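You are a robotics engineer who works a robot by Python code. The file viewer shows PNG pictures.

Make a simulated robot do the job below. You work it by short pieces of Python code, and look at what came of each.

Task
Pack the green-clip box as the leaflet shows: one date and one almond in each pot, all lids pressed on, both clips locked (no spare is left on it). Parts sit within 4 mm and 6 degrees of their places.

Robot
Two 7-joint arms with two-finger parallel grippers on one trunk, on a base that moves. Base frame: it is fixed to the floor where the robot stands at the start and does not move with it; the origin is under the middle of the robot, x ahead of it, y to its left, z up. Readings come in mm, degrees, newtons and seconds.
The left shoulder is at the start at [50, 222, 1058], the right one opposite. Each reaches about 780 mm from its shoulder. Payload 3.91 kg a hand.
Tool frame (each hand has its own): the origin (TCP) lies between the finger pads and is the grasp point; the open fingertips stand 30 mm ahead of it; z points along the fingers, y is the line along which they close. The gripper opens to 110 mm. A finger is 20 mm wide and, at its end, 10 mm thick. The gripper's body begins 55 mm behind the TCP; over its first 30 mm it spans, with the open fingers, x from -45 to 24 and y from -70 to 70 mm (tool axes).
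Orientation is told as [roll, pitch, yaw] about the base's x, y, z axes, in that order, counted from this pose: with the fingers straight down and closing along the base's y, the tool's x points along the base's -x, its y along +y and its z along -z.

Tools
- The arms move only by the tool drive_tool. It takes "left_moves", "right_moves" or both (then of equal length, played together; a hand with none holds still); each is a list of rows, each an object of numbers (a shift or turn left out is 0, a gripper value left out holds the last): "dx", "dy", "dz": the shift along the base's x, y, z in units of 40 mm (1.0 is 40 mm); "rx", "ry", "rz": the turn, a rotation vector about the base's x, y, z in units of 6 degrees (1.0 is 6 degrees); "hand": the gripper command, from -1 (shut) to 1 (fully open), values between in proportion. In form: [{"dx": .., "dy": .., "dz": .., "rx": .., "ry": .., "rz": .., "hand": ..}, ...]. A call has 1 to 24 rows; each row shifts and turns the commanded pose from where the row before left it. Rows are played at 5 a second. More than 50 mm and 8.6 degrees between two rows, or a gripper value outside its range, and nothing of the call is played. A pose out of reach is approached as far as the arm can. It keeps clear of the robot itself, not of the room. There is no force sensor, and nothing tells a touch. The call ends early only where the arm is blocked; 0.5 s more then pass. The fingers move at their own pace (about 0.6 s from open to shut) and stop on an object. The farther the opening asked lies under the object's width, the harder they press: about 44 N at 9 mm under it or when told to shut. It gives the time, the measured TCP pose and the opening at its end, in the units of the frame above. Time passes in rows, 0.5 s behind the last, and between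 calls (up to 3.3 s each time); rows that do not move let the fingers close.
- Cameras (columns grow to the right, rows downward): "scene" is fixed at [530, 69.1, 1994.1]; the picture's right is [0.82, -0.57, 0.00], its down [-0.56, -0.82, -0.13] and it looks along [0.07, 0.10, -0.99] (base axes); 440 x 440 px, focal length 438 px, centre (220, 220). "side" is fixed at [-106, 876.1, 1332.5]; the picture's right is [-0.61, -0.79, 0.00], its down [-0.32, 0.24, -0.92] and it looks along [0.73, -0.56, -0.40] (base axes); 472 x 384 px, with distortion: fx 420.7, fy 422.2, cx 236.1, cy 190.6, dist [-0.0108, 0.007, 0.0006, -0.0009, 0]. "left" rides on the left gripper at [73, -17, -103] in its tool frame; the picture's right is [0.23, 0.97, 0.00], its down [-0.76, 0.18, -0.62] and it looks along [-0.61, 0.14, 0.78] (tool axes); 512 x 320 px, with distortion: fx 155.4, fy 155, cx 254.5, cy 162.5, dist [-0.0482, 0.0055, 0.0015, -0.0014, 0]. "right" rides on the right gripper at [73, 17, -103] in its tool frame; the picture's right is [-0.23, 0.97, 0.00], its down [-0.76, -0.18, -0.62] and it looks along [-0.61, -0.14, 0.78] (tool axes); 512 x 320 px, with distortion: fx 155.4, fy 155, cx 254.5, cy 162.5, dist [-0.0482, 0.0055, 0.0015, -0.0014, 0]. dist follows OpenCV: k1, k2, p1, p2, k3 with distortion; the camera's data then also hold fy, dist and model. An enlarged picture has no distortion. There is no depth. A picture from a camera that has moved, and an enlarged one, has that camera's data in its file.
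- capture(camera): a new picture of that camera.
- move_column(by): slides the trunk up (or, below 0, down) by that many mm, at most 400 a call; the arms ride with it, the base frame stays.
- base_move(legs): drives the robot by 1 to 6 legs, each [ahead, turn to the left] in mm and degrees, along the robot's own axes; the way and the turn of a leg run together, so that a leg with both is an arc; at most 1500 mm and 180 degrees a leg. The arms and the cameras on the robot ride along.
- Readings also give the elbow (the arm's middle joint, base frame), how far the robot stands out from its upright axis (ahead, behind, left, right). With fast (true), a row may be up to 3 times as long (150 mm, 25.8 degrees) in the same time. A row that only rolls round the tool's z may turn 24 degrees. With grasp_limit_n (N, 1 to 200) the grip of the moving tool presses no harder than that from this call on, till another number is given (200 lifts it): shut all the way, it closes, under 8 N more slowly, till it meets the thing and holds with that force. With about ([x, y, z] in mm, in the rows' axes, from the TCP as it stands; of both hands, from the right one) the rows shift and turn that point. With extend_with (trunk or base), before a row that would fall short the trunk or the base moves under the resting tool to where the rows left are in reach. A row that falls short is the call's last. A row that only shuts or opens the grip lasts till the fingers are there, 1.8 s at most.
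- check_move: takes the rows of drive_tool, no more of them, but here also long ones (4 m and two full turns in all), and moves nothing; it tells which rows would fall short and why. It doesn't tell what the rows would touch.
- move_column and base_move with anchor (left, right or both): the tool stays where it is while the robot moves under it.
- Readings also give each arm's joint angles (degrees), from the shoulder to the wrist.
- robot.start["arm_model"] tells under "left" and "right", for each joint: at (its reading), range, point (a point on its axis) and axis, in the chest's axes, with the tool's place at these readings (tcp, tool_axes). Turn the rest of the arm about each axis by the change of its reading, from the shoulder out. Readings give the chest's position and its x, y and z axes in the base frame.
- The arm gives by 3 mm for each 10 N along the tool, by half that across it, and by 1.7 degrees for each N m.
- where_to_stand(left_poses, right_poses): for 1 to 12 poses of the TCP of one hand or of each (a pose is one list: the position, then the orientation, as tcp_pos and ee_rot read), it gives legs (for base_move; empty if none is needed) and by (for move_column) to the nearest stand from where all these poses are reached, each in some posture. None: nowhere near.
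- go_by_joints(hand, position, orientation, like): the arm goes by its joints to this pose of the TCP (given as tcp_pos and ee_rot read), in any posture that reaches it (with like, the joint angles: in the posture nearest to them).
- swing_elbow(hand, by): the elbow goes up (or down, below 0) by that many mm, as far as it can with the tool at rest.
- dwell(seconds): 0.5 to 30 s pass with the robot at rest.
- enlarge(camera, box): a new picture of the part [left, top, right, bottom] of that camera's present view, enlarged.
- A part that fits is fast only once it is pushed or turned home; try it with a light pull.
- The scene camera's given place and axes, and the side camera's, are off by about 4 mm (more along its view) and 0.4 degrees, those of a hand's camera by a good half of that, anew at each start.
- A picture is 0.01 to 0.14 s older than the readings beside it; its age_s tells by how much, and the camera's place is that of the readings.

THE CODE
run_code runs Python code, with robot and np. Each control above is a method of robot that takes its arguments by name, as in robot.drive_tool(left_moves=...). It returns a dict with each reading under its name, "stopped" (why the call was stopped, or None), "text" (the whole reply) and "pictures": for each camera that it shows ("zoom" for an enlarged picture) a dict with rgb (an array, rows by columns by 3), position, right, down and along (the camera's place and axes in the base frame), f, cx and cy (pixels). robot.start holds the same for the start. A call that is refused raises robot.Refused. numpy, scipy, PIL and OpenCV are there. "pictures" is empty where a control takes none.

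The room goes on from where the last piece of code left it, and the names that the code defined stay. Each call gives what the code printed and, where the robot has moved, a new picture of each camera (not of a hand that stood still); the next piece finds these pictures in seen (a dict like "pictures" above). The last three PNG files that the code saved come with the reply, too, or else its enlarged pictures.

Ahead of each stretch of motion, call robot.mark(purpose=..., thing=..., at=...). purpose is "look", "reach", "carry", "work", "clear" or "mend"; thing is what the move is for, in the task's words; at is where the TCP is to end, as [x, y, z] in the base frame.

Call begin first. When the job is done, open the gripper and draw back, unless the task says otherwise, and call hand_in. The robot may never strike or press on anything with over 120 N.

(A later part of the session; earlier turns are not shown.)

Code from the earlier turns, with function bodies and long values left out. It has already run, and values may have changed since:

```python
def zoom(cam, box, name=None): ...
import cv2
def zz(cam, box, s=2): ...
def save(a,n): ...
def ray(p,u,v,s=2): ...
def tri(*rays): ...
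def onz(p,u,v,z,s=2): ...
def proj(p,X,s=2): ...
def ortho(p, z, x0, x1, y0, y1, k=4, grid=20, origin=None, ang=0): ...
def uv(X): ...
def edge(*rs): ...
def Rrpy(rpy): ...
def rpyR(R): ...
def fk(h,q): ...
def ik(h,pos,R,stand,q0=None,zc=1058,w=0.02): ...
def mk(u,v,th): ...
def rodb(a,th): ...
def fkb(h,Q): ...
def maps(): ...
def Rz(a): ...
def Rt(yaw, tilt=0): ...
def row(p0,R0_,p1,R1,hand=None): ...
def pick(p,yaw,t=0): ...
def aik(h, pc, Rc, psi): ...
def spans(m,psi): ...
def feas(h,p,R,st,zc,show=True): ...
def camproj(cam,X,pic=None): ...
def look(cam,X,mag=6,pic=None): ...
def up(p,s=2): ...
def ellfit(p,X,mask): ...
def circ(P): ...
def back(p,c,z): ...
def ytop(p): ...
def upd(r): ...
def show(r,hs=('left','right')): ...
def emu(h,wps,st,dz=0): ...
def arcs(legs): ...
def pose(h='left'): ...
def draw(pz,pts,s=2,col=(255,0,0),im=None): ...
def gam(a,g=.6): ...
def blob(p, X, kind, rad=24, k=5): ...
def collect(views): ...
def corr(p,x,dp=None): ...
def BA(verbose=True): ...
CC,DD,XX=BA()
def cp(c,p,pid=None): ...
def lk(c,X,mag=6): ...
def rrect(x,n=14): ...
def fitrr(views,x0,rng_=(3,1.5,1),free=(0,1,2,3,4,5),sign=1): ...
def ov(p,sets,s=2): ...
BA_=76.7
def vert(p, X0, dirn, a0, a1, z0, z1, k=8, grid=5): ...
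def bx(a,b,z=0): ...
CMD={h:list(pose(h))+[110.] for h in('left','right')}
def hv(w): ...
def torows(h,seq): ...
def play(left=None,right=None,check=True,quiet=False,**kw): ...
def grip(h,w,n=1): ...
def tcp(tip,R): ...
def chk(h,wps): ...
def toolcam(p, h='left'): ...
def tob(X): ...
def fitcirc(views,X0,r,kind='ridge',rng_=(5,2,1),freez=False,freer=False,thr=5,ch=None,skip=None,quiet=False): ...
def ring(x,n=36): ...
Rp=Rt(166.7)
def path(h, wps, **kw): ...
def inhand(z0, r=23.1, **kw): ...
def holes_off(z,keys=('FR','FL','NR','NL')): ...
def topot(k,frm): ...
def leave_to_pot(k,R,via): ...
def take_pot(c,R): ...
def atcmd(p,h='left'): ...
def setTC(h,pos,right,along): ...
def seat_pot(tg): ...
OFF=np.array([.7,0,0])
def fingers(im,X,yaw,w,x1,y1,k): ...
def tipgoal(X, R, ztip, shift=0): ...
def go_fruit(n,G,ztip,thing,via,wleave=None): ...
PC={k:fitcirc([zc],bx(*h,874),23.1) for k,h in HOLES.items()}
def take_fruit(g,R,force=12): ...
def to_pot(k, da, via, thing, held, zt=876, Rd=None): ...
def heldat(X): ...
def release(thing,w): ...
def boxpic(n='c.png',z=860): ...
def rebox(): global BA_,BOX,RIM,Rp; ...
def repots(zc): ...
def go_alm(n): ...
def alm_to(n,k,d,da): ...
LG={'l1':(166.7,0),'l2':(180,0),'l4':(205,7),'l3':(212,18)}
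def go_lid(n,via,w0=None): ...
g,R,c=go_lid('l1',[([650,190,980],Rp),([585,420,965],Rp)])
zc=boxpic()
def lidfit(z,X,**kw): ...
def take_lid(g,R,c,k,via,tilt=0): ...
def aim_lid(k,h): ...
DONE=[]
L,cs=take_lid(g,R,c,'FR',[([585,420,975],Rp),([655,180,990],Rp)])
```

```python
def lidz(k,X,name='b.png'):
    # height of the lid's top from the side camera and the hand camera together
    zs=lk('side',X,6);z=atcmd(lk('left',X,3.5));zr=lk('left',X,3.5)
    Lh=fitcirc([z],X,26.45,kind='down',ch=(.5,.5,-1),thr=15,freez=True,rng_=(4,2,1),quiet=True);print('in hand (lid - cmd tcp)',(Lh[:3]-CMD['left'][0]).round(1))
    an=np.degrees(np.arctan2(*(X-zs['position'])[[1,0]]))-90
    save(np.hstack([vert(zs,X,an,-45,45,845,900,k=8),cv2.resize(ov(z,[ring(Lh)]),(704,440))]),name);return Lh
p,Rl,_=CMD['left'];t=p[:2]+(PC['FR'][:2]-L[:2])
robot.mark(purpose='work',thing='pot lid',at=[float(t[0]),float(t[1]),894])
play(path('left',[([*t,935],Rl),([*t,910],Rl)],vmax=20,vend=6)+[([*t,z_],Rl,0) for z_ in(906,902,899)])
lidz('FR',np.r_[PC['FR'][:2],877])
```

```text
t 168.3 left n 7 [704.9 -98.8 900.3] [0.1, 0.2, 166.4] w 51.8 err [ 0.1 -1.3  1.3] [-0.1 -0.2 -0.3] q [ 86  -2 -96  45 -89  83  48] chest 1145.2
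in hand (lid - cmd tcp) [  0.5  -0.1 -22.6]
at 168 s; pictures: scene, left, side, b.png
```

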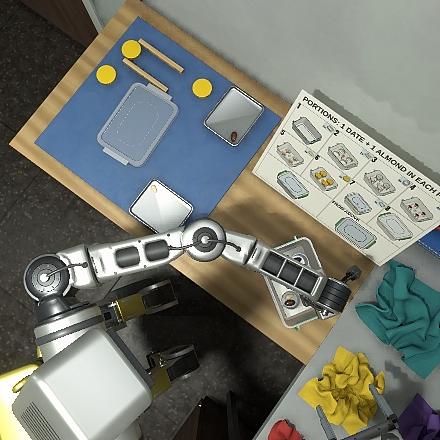

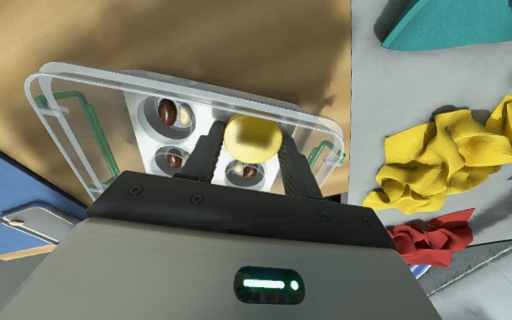

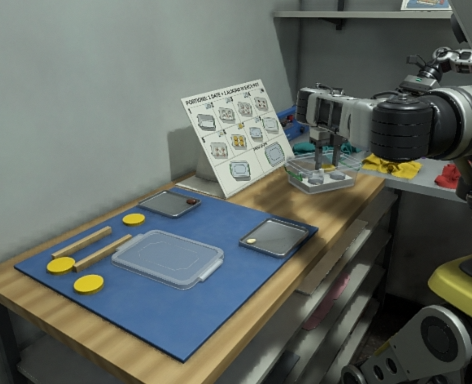

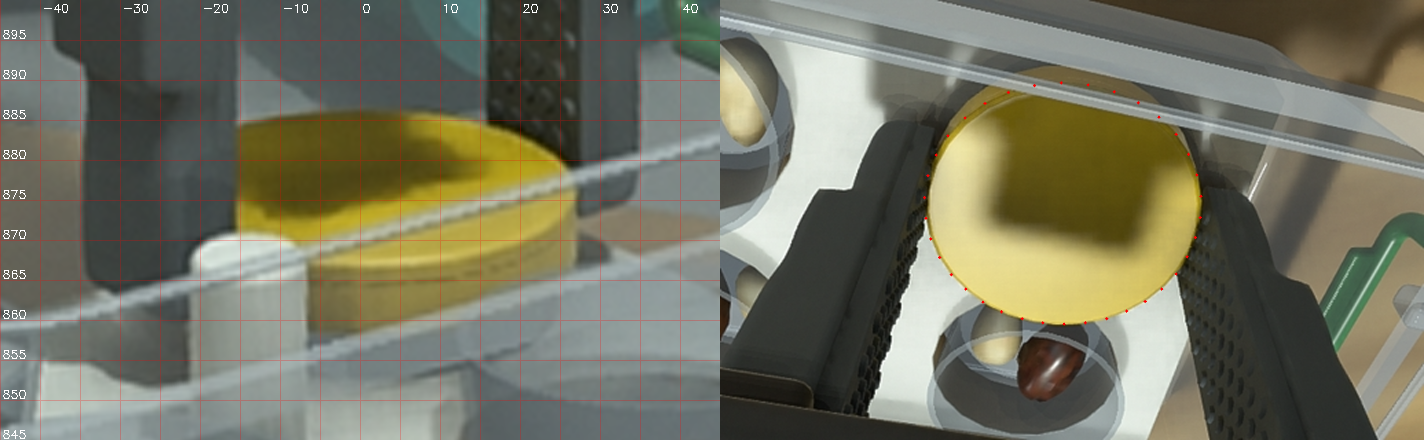

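```python
play([([*t,z_],Rl,0) for z_ in(896,893,893)])
lidz('FR',np.r_[PC['FR'][:2],877])
```

```text
t 169.0 left n 3 [705. -99. 900.] [0.1, 0.4, 166.4] w 51.8 err [ 0.2 -1.5  7. ] [-0.2 -0.4 -0.3] q [ 86  -2 -96  45 -89  83  48] chest 1146.3
in hand (lid - cmd tcp) [  0.5  -0.1 -22.6]
at 169 s; pictures: scene, side, b.png
```

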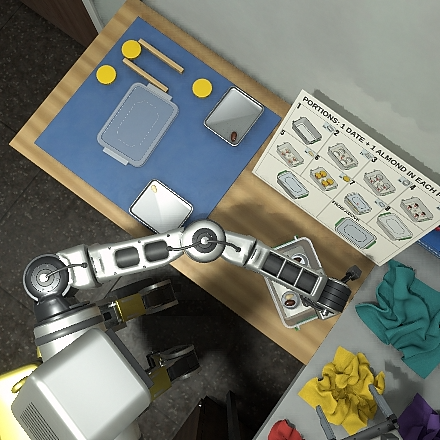

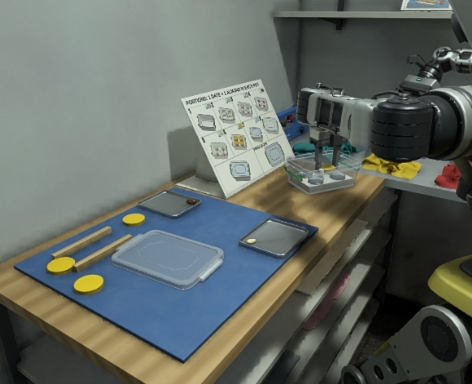

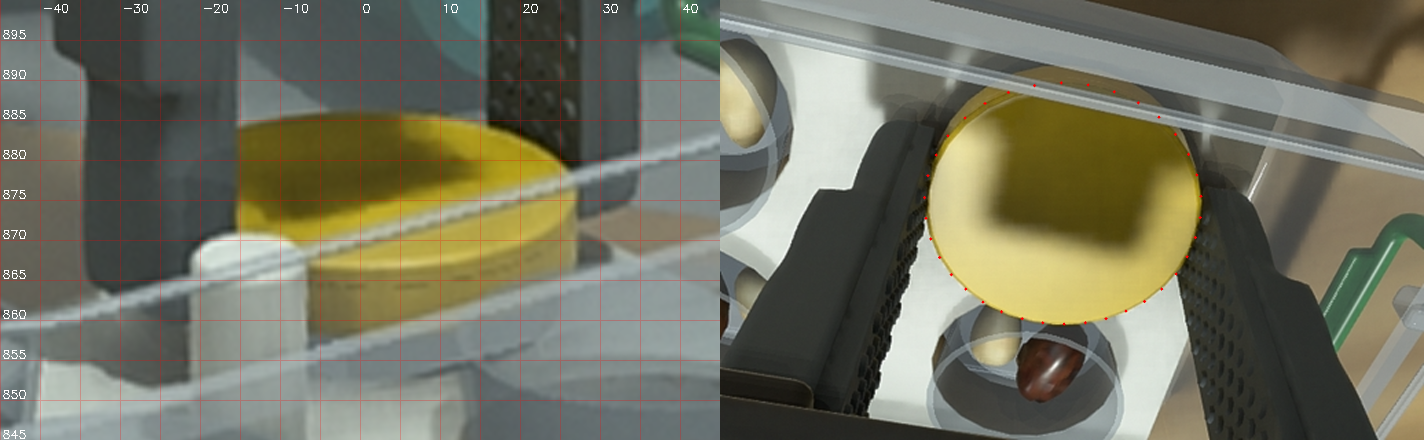

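```python
def potviews(k):
    X=np.r_[PC[k][:2],866];zs=lk('side',X,6);zr=atcmd(lk('right',X,6),'right');zl=atcmd(lk('left',X,3.5))
    an=np.degrees(np.arctan2(*(X-zs['position'])[[1,0]]))-90;an2=np.degrees(np.arctan2(*(X-zr['position'])[[1,0]]))-90
    return np.hstack([vert(zs,X,an,-35,35,835,900,k=7,grid=10),gam(vert(zr,X,an2,-35,35,790,920,k=3.5,grid=10),.8),cv2.resize(zl['rgb'],(728,455))])
i0=potviews('FR')
play([([*t,z_],Rl,0) for z_ in(900,906,910)])
i1=potviews('FR');save(np.vstack([i0,i1]),'b.png')
```

```text
t 169.9 left n 3 [705.1 -98.6 910.6] [0.0, 0.2, 166.4] w 51.8 err [ 0.3 -1.1  0.6] [-0.  -0.2 -0.3] q [ 87  -2 -96  46 -88  84  48] chest 1146.1
at 170 s; pictures: scene, left, side, b.png
```

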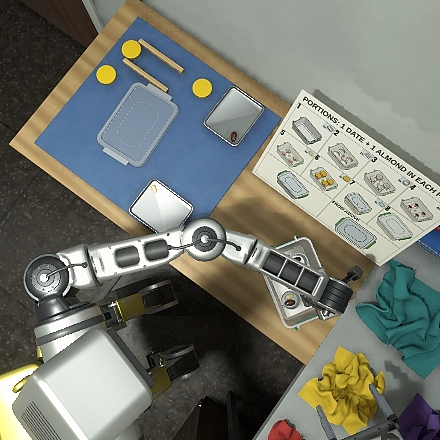

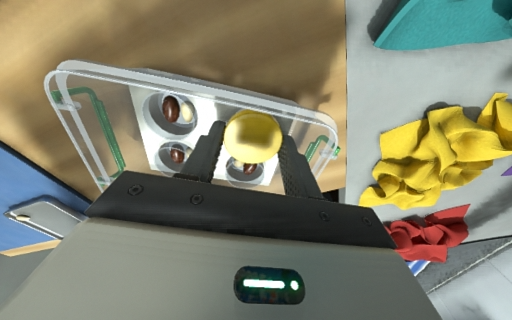

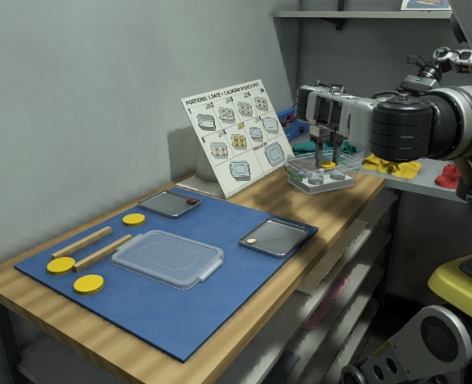

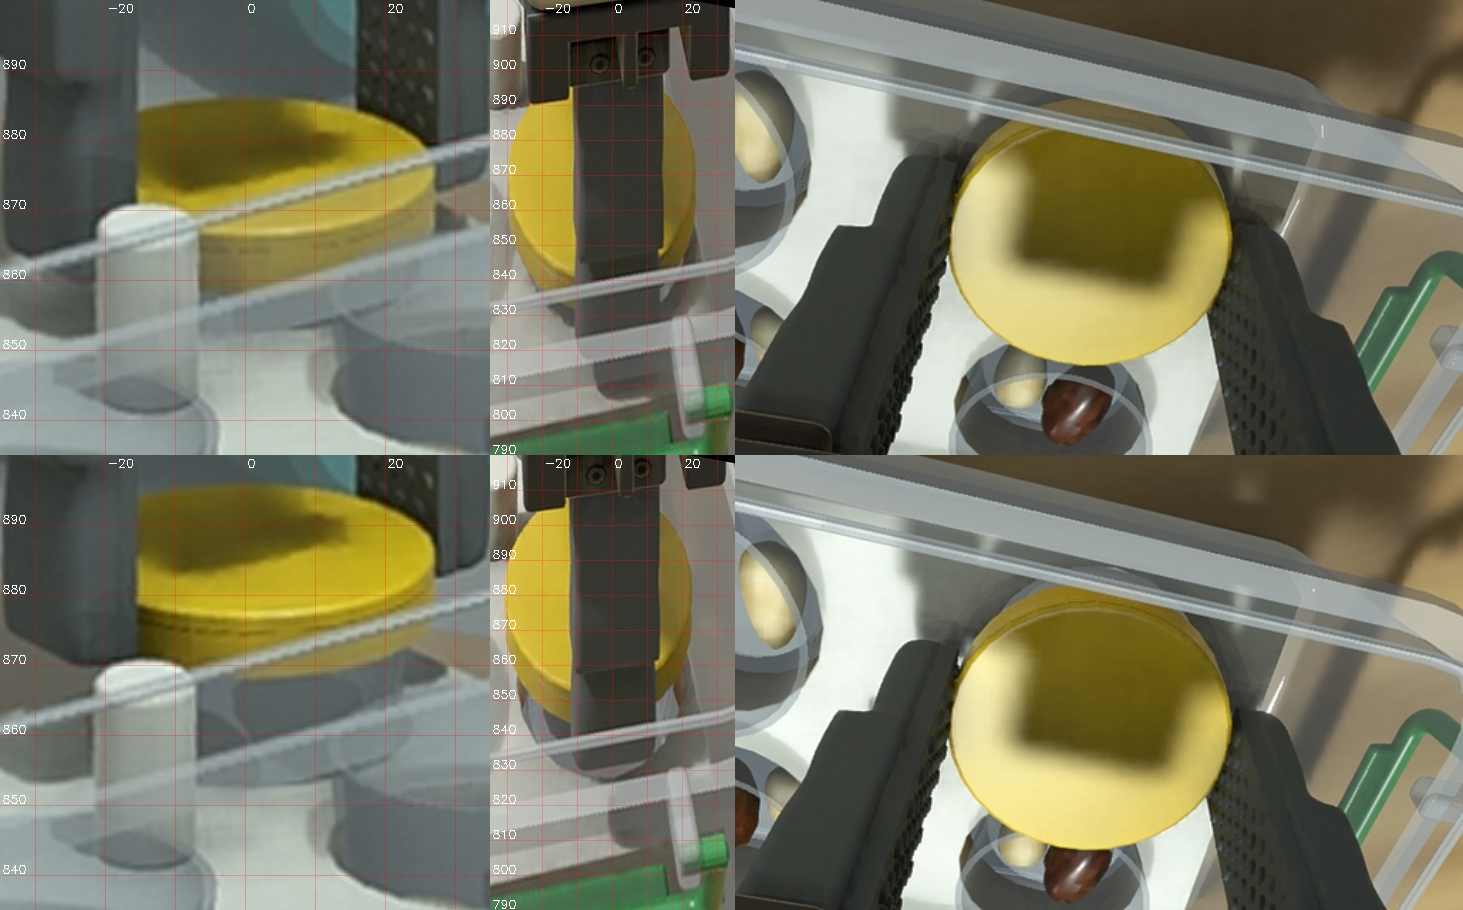

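```python
def setback(t,Rl,d,zhome):
    dd=Rz(BA_)[:2,:2]@np.array(d,float);t2=t+dd
    play([([*(t+dd*.5),zhome+4],Rl,0),([*t2,zhome+.8],Rl,0),([*t2,zhome-.7],Rl,0)])
    release('pot lid',63)
setback(t,Rl,(-1.8,2.0),900);DONE.append('FR')
g,R,c=go_lid('l2',[([660,190,980],Rp),([610,480,965],Rt(174))]);zc=boxpic(z=876.3)
def repots(zc):
    for k in PC:
        c=lidfit(zc,np.r_[PC[k][:2],876.3],rng_=(5,2,1),quiet=True,freer=True) if k in DONE else fitcirc([zc],PC[k][:3],23.1,rng_=(3,1.5,1),quiet=True)
        if c is not None and np.linalg.norm(c[:2]-PC[k][:2])<5:PC[k][:2]=c[:2]
    print({k:tob(v[:3])[:2] for k,v in PC.items()})
repots(zc)
```

```text
t 170.8 left n 3 [703.  -98.9 899.6] [0.0, 0.2, 166.4] w 51.8 err [ 0.5 -0.1  0.3] [-0.  -0.2 -0.3] q [ 86  -2 -96  46 -89  83  48] chest 1146.2
t 176.5 left n 23 [592.7 695.7 908. ] [-0.1, 0.3, 179.8] w 65.6 err [1.  0.8 0.7] [ 0.1 -0.3 -0.2] q [ 85  91 -99  46 -80  80 -31] chest 1147.5
circ [591.7 694.3 857.1  26.4] n 72 good 72
lid off [ 0.  -0.6  0. ]
{'FR': array([-38.4, -27.1]), 'FL': array([ 41.8, -28.8]), 'NR': array([-39.5,  26.3]), 'NL': array([40. , 27.2])}
at 176 s; pictures: scene, left, side, a.png, c.png
```

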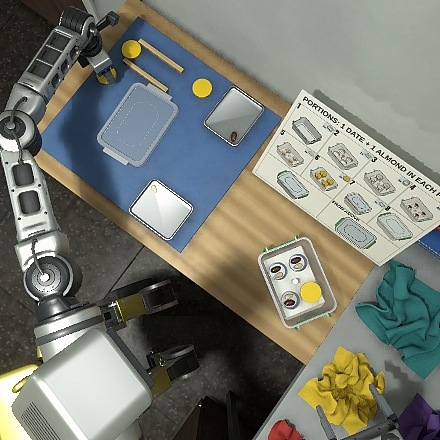

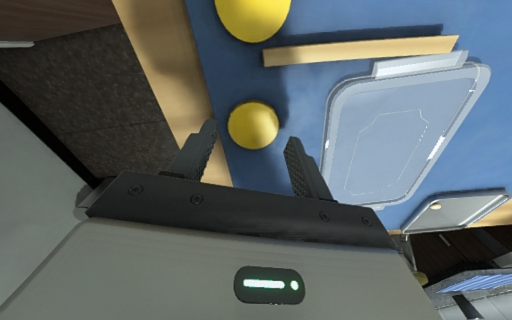

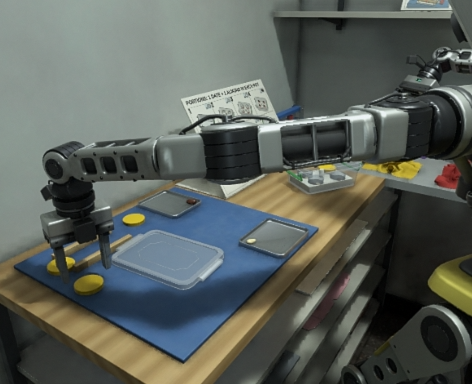

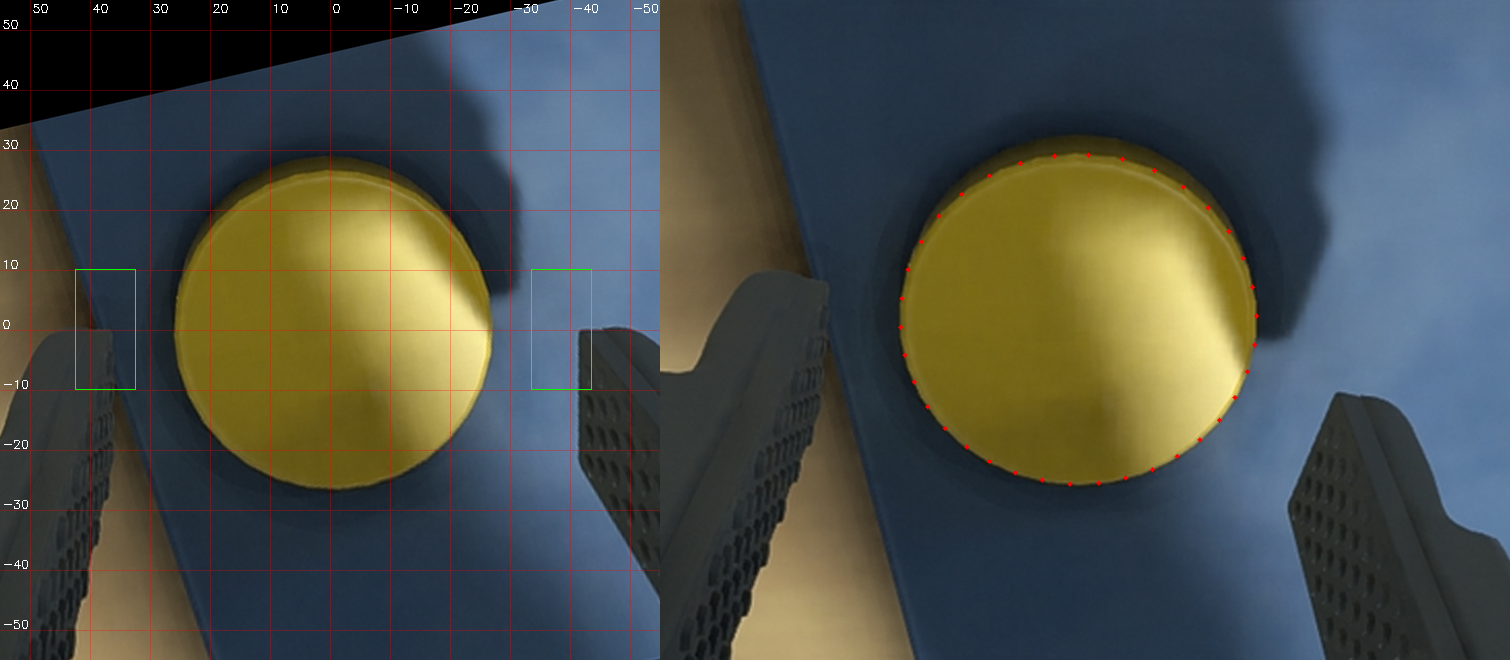

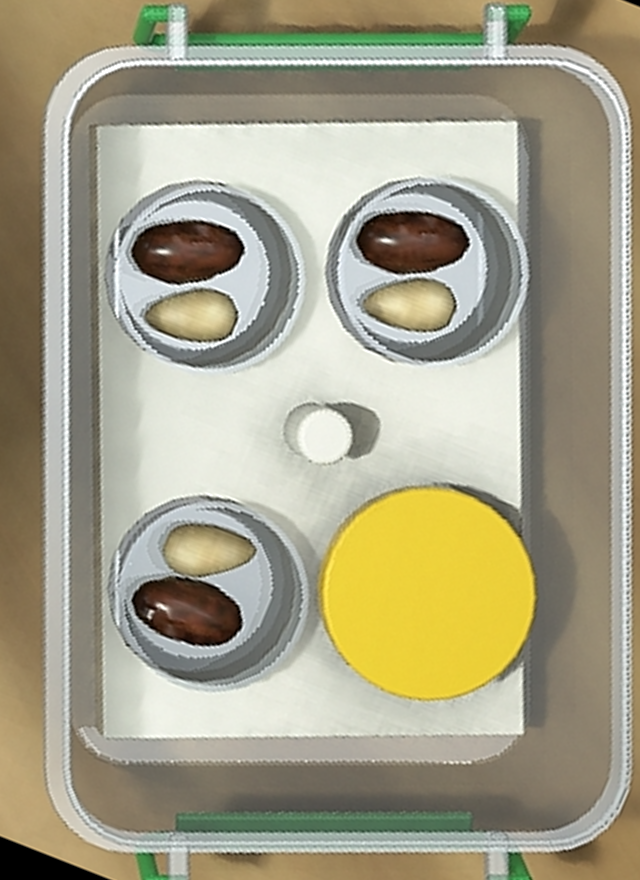

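```python
L,cs=take_lid(g,R,c,'FL',[([610,480,975],Rt(174)),([670,190,990],Rp)])
```

```text
t 177.5 left n 3 [591.4 695.1 880.2] [-0.1, 0.3, 179.8] w 65.6 err [-0.3  0.8 -0.1] [ 0.1 -0.3 -0.2] q [  81   89 -102   45  -75   75  -32] chest 1147.5
t 178.5 left n 1 [591.3 695.3 880.2] [-0.1, 0.3, 179.8] w 51.7 err [-0.4  1.  -0.1] [ 0.1 -0.3 -0.2] q [  81   89 -102   45  -75   75  -32] chest 1147.4
t 183.3 left n 22 [722.  -21.9 954.6] [-0.2, 0.2, 166.5] w 51.7 err [-0.2 -1.6 -0.6] [ 0.1 -0.2 -0.2] q [ 89  14 -89  61 -92  90  48] chest 1149.7
circ [721.4 -20.4 932.   26.4] n 52 good 43
circ [722.5 -20.5 933.3  26.4] n 52 good 49
circle: too few
circ [648.6 -87.4 874.   23.1] n 12 good 11
   NR [-0.7 -0.6]
circ [665.   -9.7 874.   23.1] n 20 good 19
   NL [-1.6 -0.5]
lid-tcp [ -0.8  -0.1 -23.2] pot-lid None
at 183 s; pictures: scene, left, side, a.png, b.png
```

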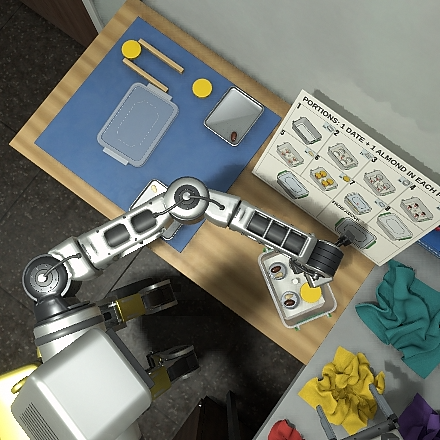

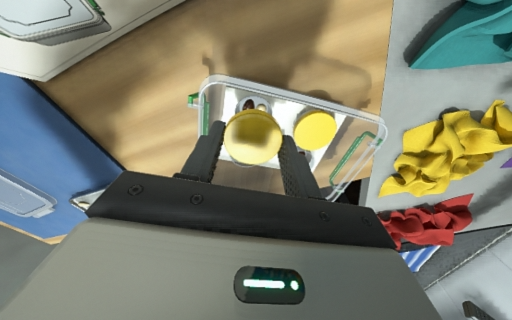

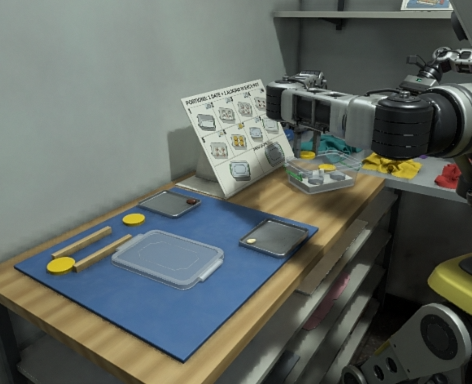

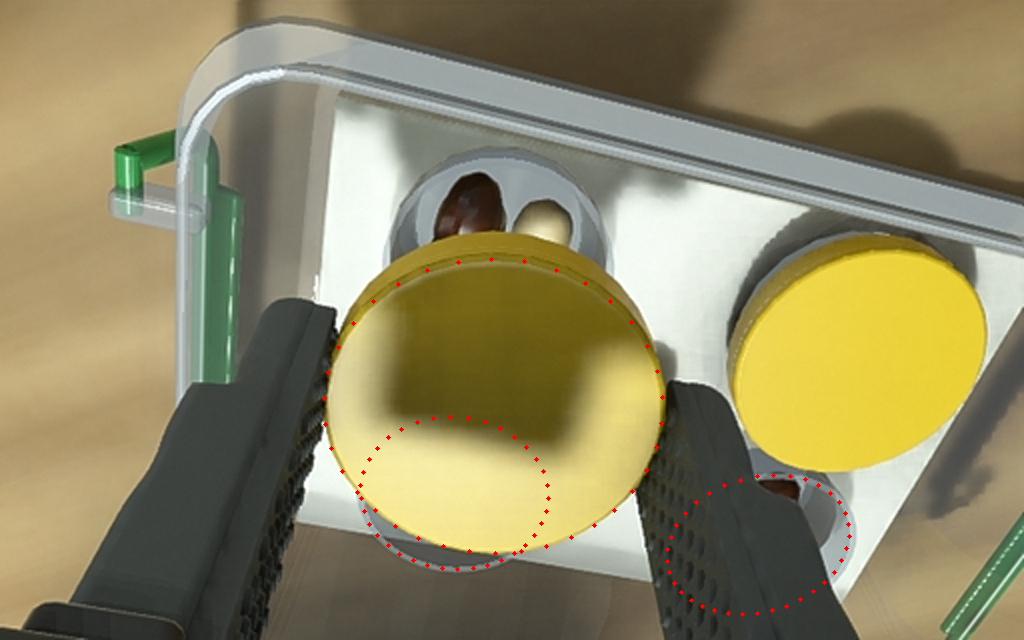

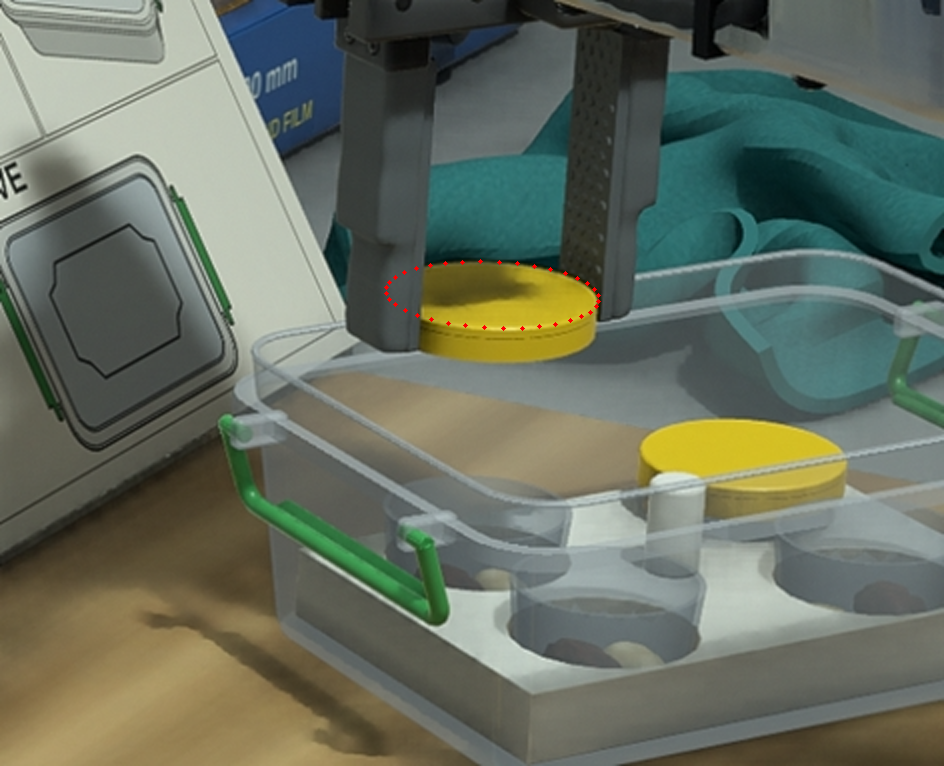

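```python
def ref_off():
    o=[]
    for kk in DONE:
        X=np.r_[PC[kk][:2],876.3];z=atcmd(lk('left',X,4));a=lidfit(z,X,rng_=(3,1.5,1));b=lidfit(z,X,rng_=(3,1.5,1),freez=True)
        if a is not None:o.append((a[:3]-X)[:2]);print(kk,o[-1].round(1))
    return o
o=ref_off()
zw=atcmd(lk('left',PC['FL'][:3],5));save(ortho(zw,874,-35,35,-35,35,k=10,grid=5,origin=PC['FL'][:2]),'a.png')
print(PC['FL'],L)
```

```text
circ [ 700.6 -100.1  876.3   26.4] n 65 good 37
circ [702.8 -98.4 879.5  26.4] n 72 good 72
FR [-0.8 -2.1]
[721.51186691 -20.33745552 874.          23.1       ] [721.39486564 -20.43279388 932.          26.45      ]
at 183 s; pictures: a.png
```

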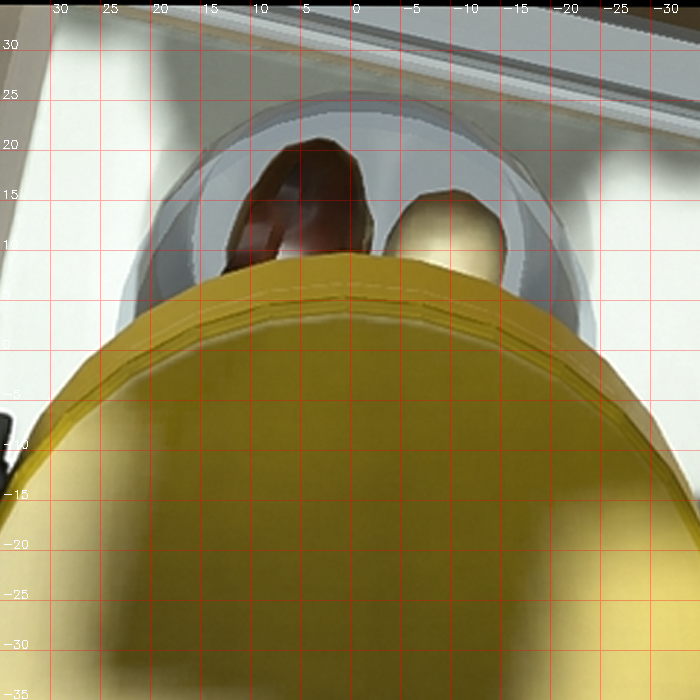

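```python
def press_lid(k,d,L):
    p,Rl,_=CMD['left'];t=p[:2]+d;zh=876.3+(p[2]-L[2])
    robot.mark(purpose='work',thing='pot lid',at=[float(t[0]),float(t[1]),float(zh)])
    play(path('left',[([*t,zh+35],Rl),([*t,zh+10],Rl)],vmax=20,vend=6)+[([*t,zh+z_],Rl,0) for z_ in(6,2,-2,-6.5,-6.5)])
    i0=potviews(k);e=pose()[0][2]-zh;print('above home',round(e,1))
    if e>2.2: save(i0,'b.png');raise Exception('not home')
    play([([*t,zh+z_],Rl,0) for z_ in(0,6,10)])
    save(np.vstack([i0,potviews(k)]),'b.png');return t,Rl,zh
t,Rl,zh=press_lid('FL',[.3,-.5],L)
```

```text
t 185.2 left n 9 [721.8 -20.3 898. ] [-0.2, 0.5, 166.7] w 51.7 err [-0.7  0.5  5. ] [ 0.1 -0.5  0. ] q [ 84  13 -91  60 -94  84  48] chest 1149.7
above home -1.5
t 186.1 left n 3 [722.7 -21.3 909.2] [-0.3, 0.2, 166.5] w 51.7 err [ 0.2 -0.5 -0.3] [ 0.2 -0.3 -0.2] q [ 85  13 -91  60 -94  86  48] chest 1149.6
at 186 s; pictures: scene, left, side, b.png
```

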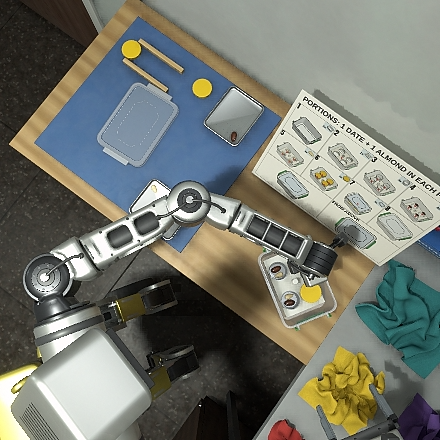

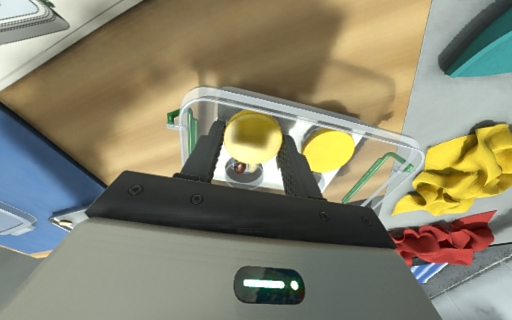

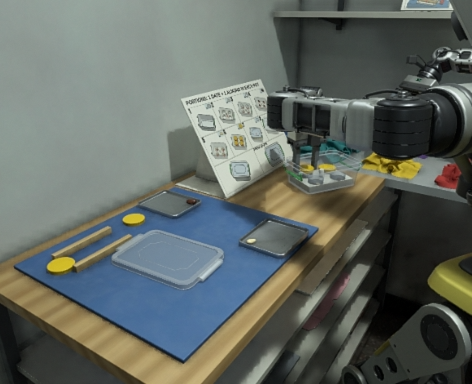

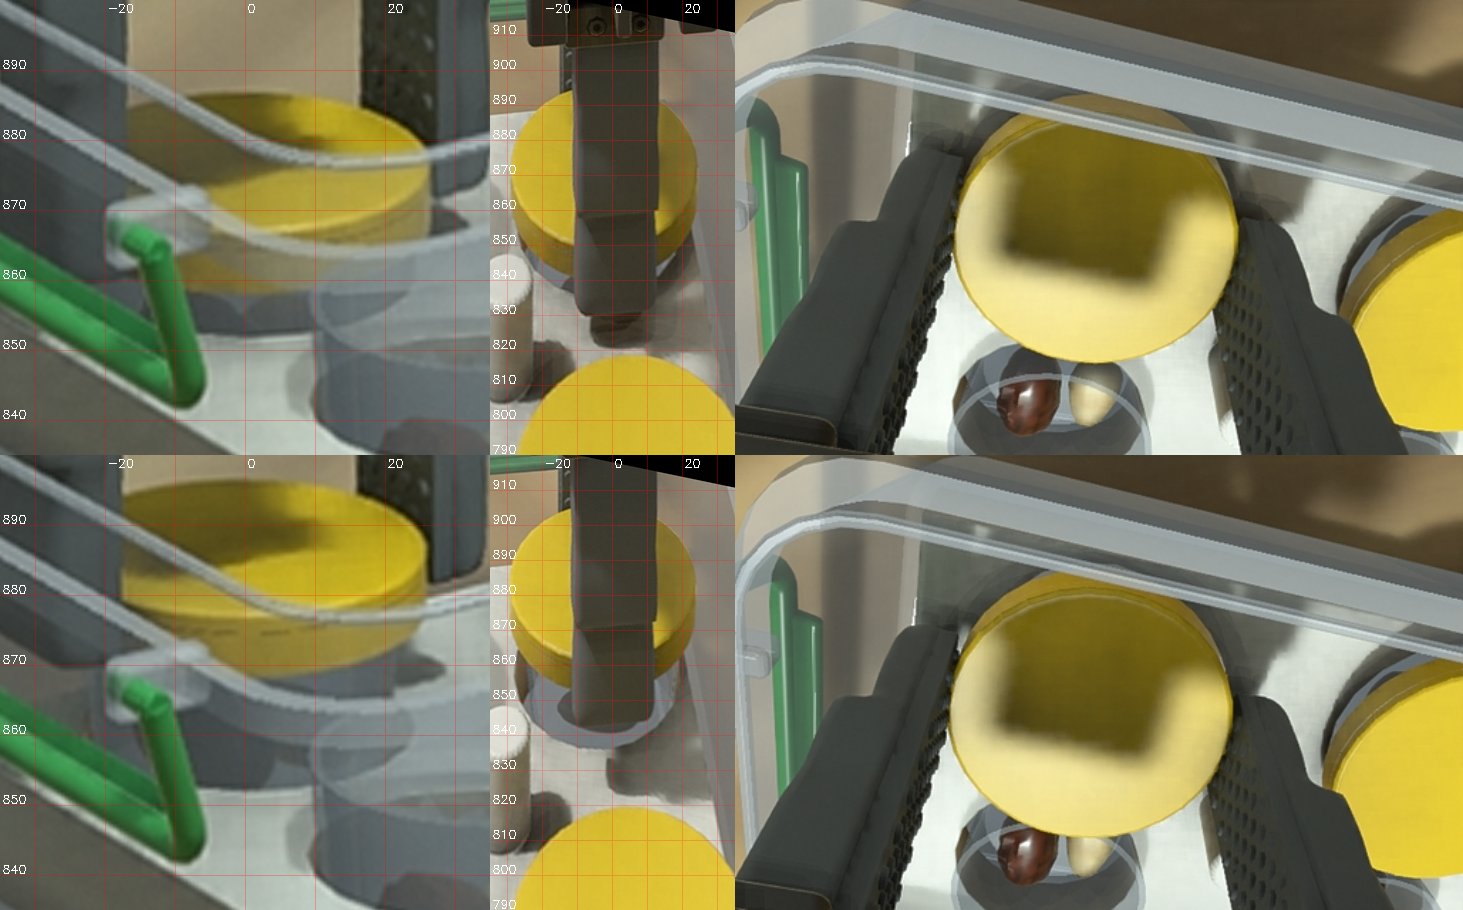

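```python
def under(k):
    X=np.r_[PC[k][:2],868];zs=lk('side',X,6);zr=atcmd(lk('right',X,6),'right')
    o=[]
    for z_,h in((zs,60),(zr,60)):
        u,v=proj(z_,X,1).astype(int);c=z_['rgb'][max(v-h,0):v+h,max(u-80,0):u+80];c=cv2.resize(c,(720,540),interpolation=cv2.INTER_CUBIC).astype('f4');o.append(np.clip((c-60)*1.7,0,255).astype('u1'))
    return np.hstack(o)
save(under('FL'),'a.png')
```

```text
at 186 s; pictures: a.png
```

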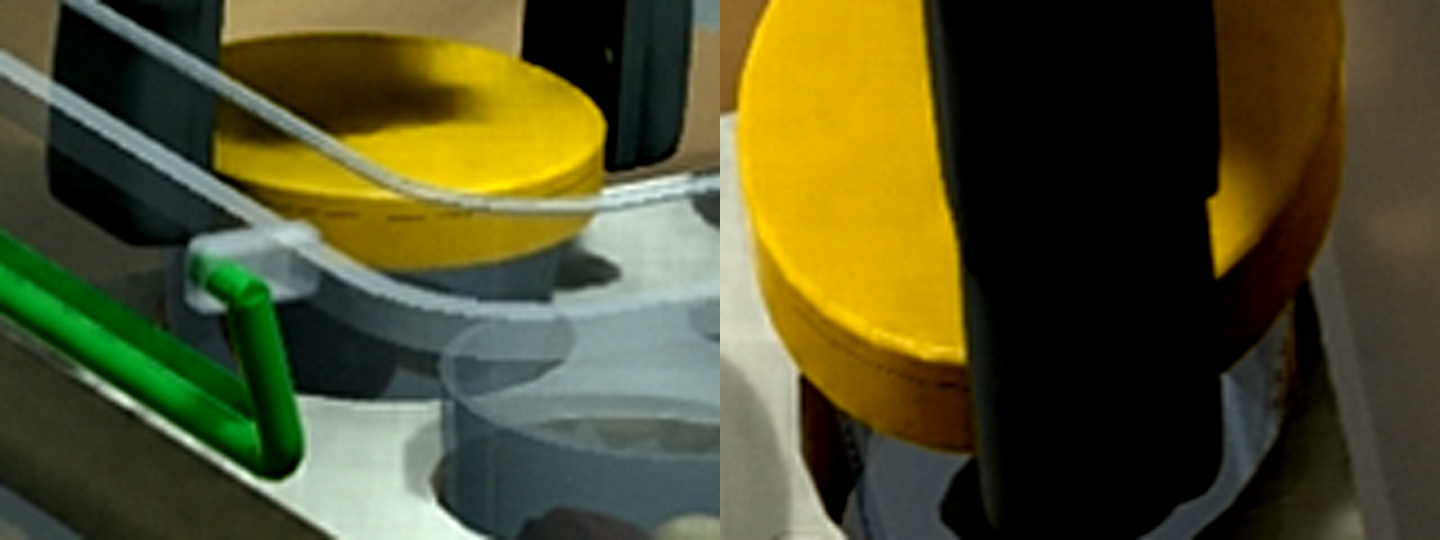

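```python
setback(t,Rl,(-1.0,0.3),zh);DONE.append('FL')
g,R,c=go_lid('l4',[([700,220,980],Rt(184,3))]);zc=boxpic(z=876.3);repots(zc)
```

```text
t 186.9 left n 3 [721.9 -21.2 900.6] [-0.3, 0.2, 166.5] w 51.7 err [-0.1  0.5  1.8] [ 0.2 -0.3 -0.2] q [ 84  13 -91  60 -94  85  48] chest 1149.7
t 191.5 left n 18 [782.7 512.5 907.1] [0.2, 6.9, -155.4] w 65.7 err [-0.6  0.6 -1.2] [-0.2  0.  -0.4] q [ 83  64 -89  45 -91  77  20] chest 1145.2
circ [787.2 512.9 857.2  26.4] n 72 good 57
lid off [ 0.8 -0.4  0. ]
{'FR': array([-38.5, -27.1]), 'FL': array([ 41.4, -28.6]), 'NR': array([-39.4,  26.3]), 'NL': array([40.1, 27.1])}
at 192 s; pictures: scene, left, side, a.png, c.png
```

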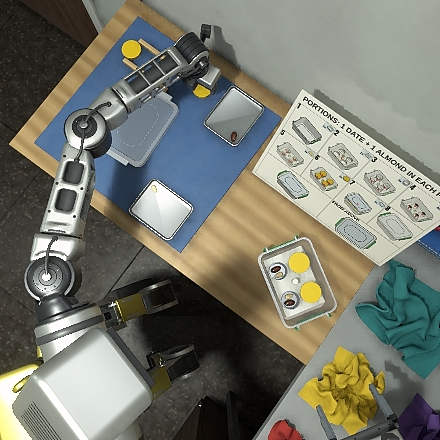

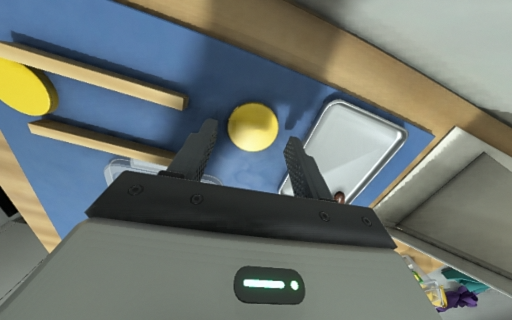

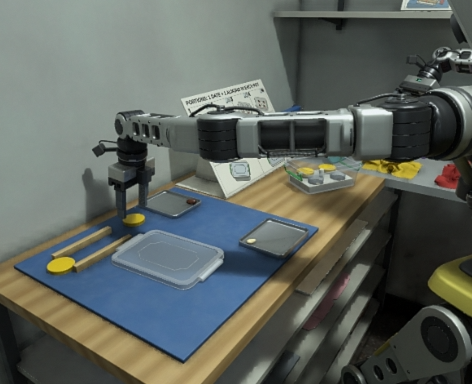

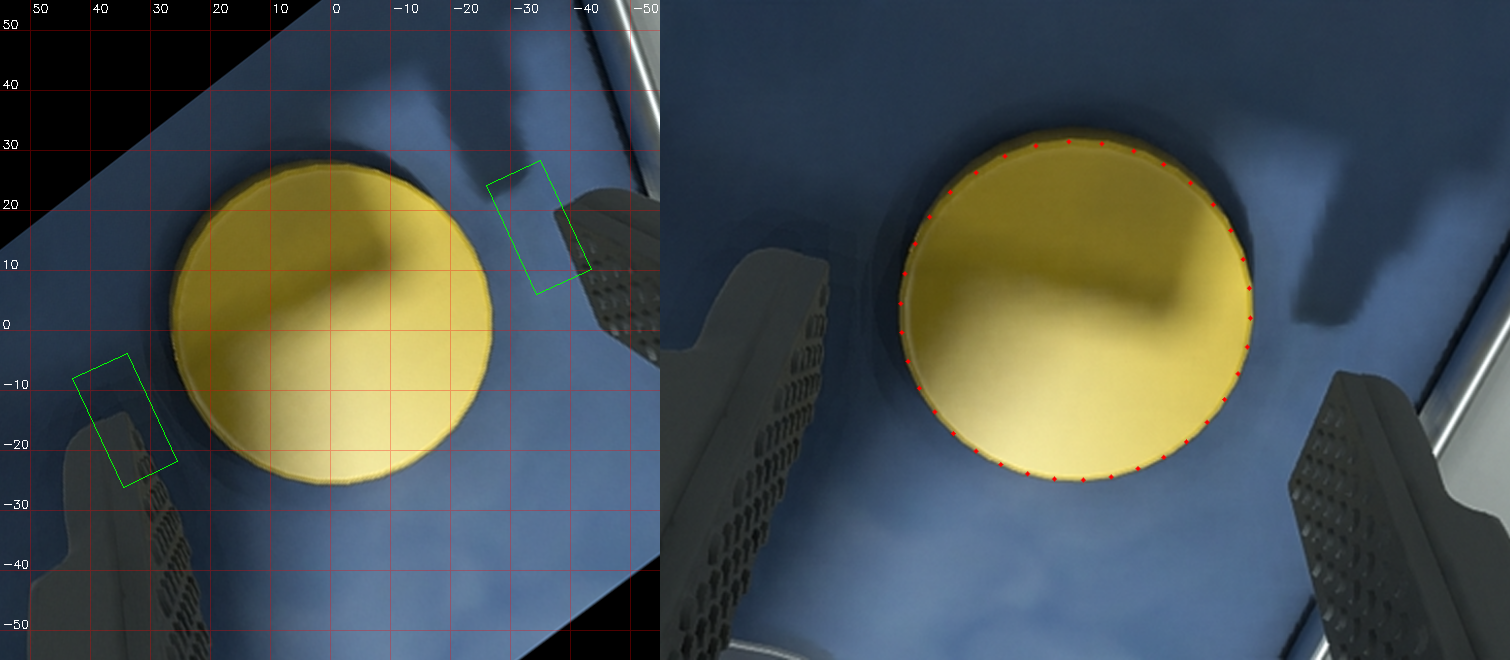

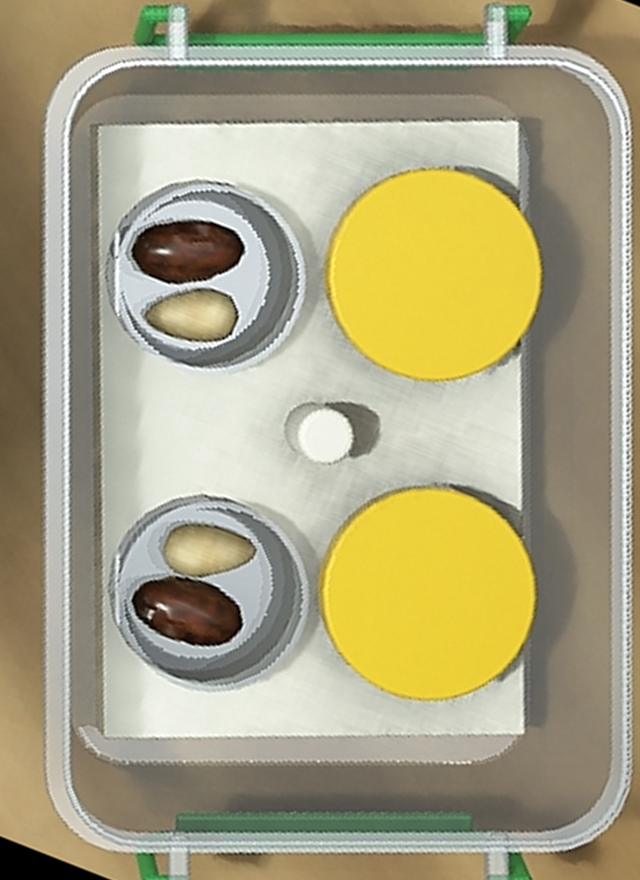

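```python
def lidfit(z,X,**kw): return fitcirc([z],X,26.65,kind='down',ch=(.5,.5,-1),thr=15,**kw)
L,cs=take_lid(g,R,c,'NR',[([700,230,990],Rt(184,7))],tilt=7)
o=ref_off()
zw=atcmd(lk('left',PC['NR'][:3],5));save(ortho(zw,874,-35,45,-35,35,k=10,grid=5,origin=PC['NR'][:2]),'c.png');print(PC['NR'],L)
```

```text
t 192.7 left n 3 [785.  511.9 881.7] [0.1, 7.0, -155.4] w 65.7 err [0.9 0.4 0.4] [-0.1 -0.  -0.4] q [ 79  62 -89  42 -89  74  19] chest 1145.2
t 193.6 left n 1 [785.1 511.8 881.7] [0.1, 7.0, -155.4] w 51.6 err [1.  0.3 0.4] [-0.1 -0.  -0.4] q [ 79  62 -89  42 -89  74  19] chest 1145.2
t 197.8 left n 19 [647.  -85.8 955.4] [0.0, 6.8, 166.8] w 51.6 err [ 0.3  0.2 -0.7] [0.  0.2 0.1] q [ 90  10 -90  78 -97  87  69] chest 1148.5
circ [649.6 -86.7 932.   26.6] n 57 good 51
circ [649.4 -86.7 931.8  26.6] n 57 good 53
circ [650.  -88.3 874.   23.1] n 16 good 12
   NR [ 0.7 -1.6]
circ [667.6  -9.9 874.   23.1] n 38 good 27
   NL [ 0.9 -0.7]
lid-tcp [  2.9  -0.8 -24.1] pot-lid [ 0.4 -1.6]
circ [702.9 -99.8 876.3  26.6] n 72 good 72
circ [702.9 -99.7 876.9  26.6] n 72 good 72
FR [ 1.4 -1.7]
circ [722.9 -21.8 876.3  26.6] n 72 good 69
circ [722.8 -22.2 877.3  26.6] n 72 good 72
FL [ 1.6 -1.1]
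[649.2806136  -86.73609132 874.          23.1       ] [649.56844021 -86.70714167 932.          26.65      ]
at 198 s; pictures: scene, left, side, a.png, b.png, c.png
```

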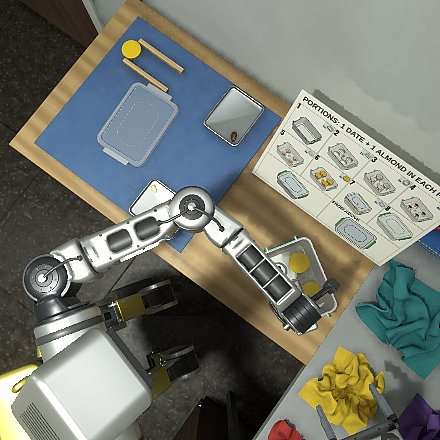

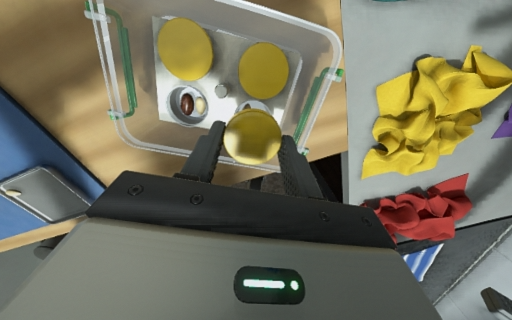

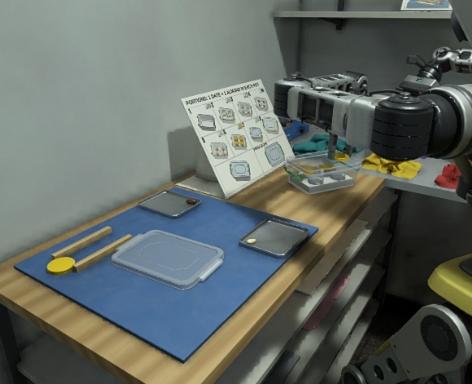

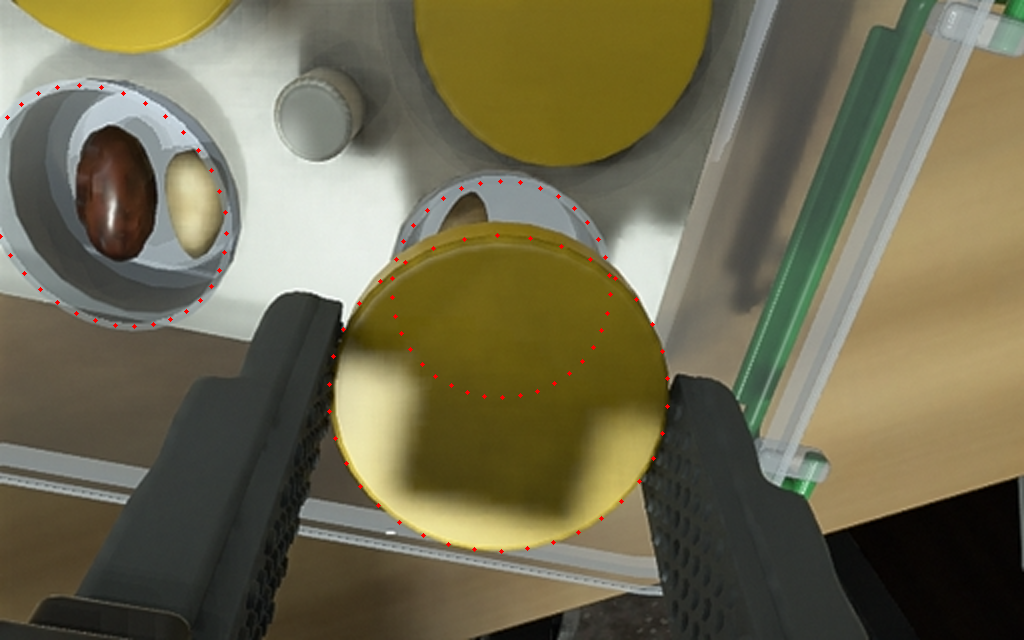

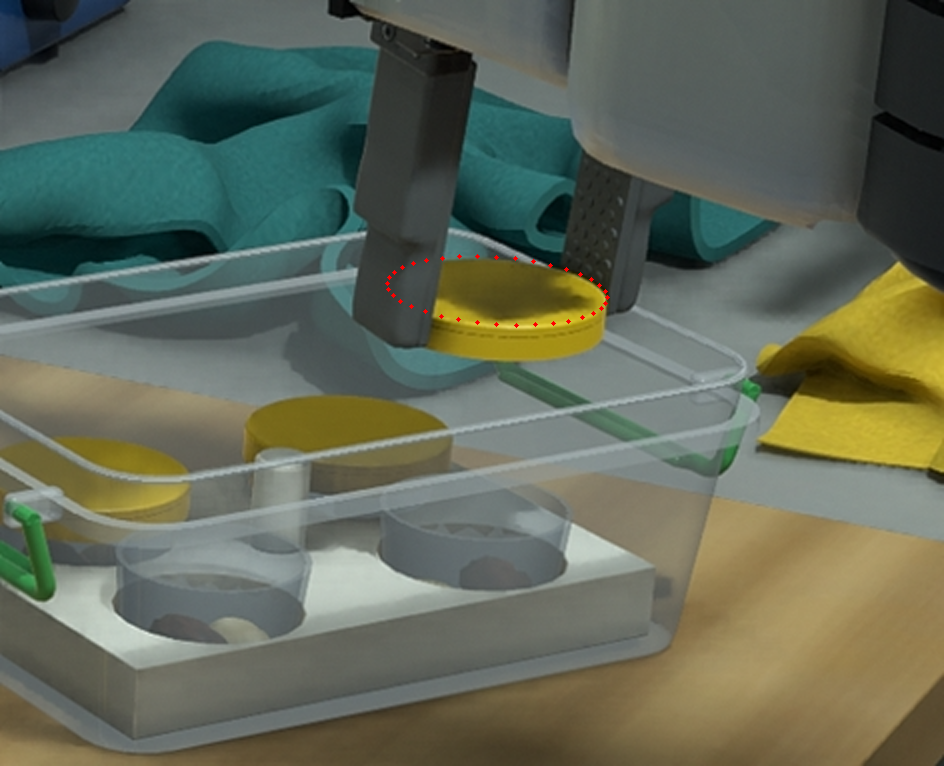

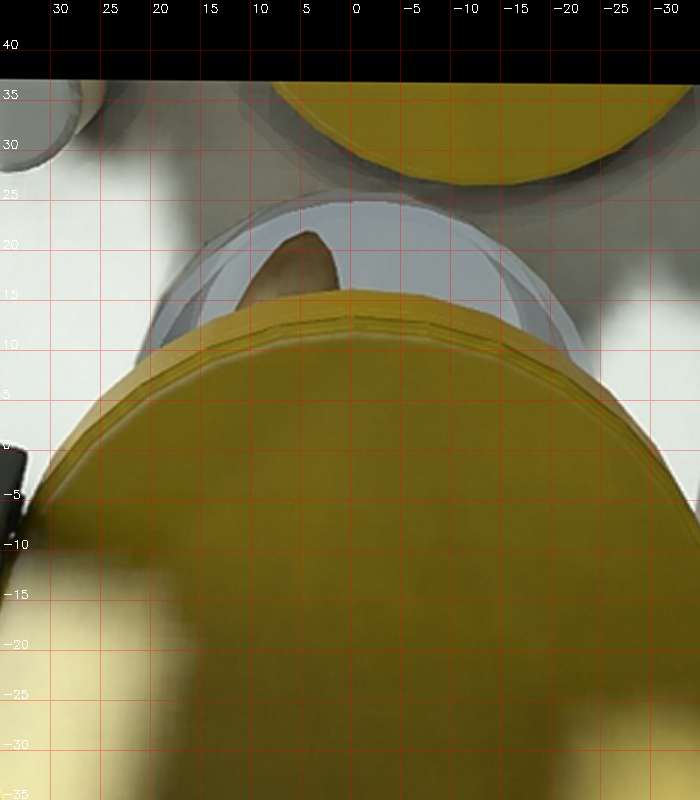

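```python
t,Rl,zh=press_lid('NR',[.25,-1.4],L);save(under('NR'),'a.png')
```

```text
t 199.7 left n 9 [646.5 -88.  900.1] [0.0, 7.5, 166.4] w 51.6 err [-0.4 -0.6  6.2] [-0.1 -0.5 -0.3] q [  85    9  -94   76 -101   81   69] chest 1148.8
above home -0.3
t 200.7 left n 3 [646.1 -88.1 910.5] [0.0, 7.0, 166.4] w 51.6 err [-0.8 -0.7  0.1] [ 0.  -0.  -0.3] q [  86    9  -93   77 -100   83   69] chest 1148.5
at 201 s; pictures: scene, left, side, b.png, a.png
```

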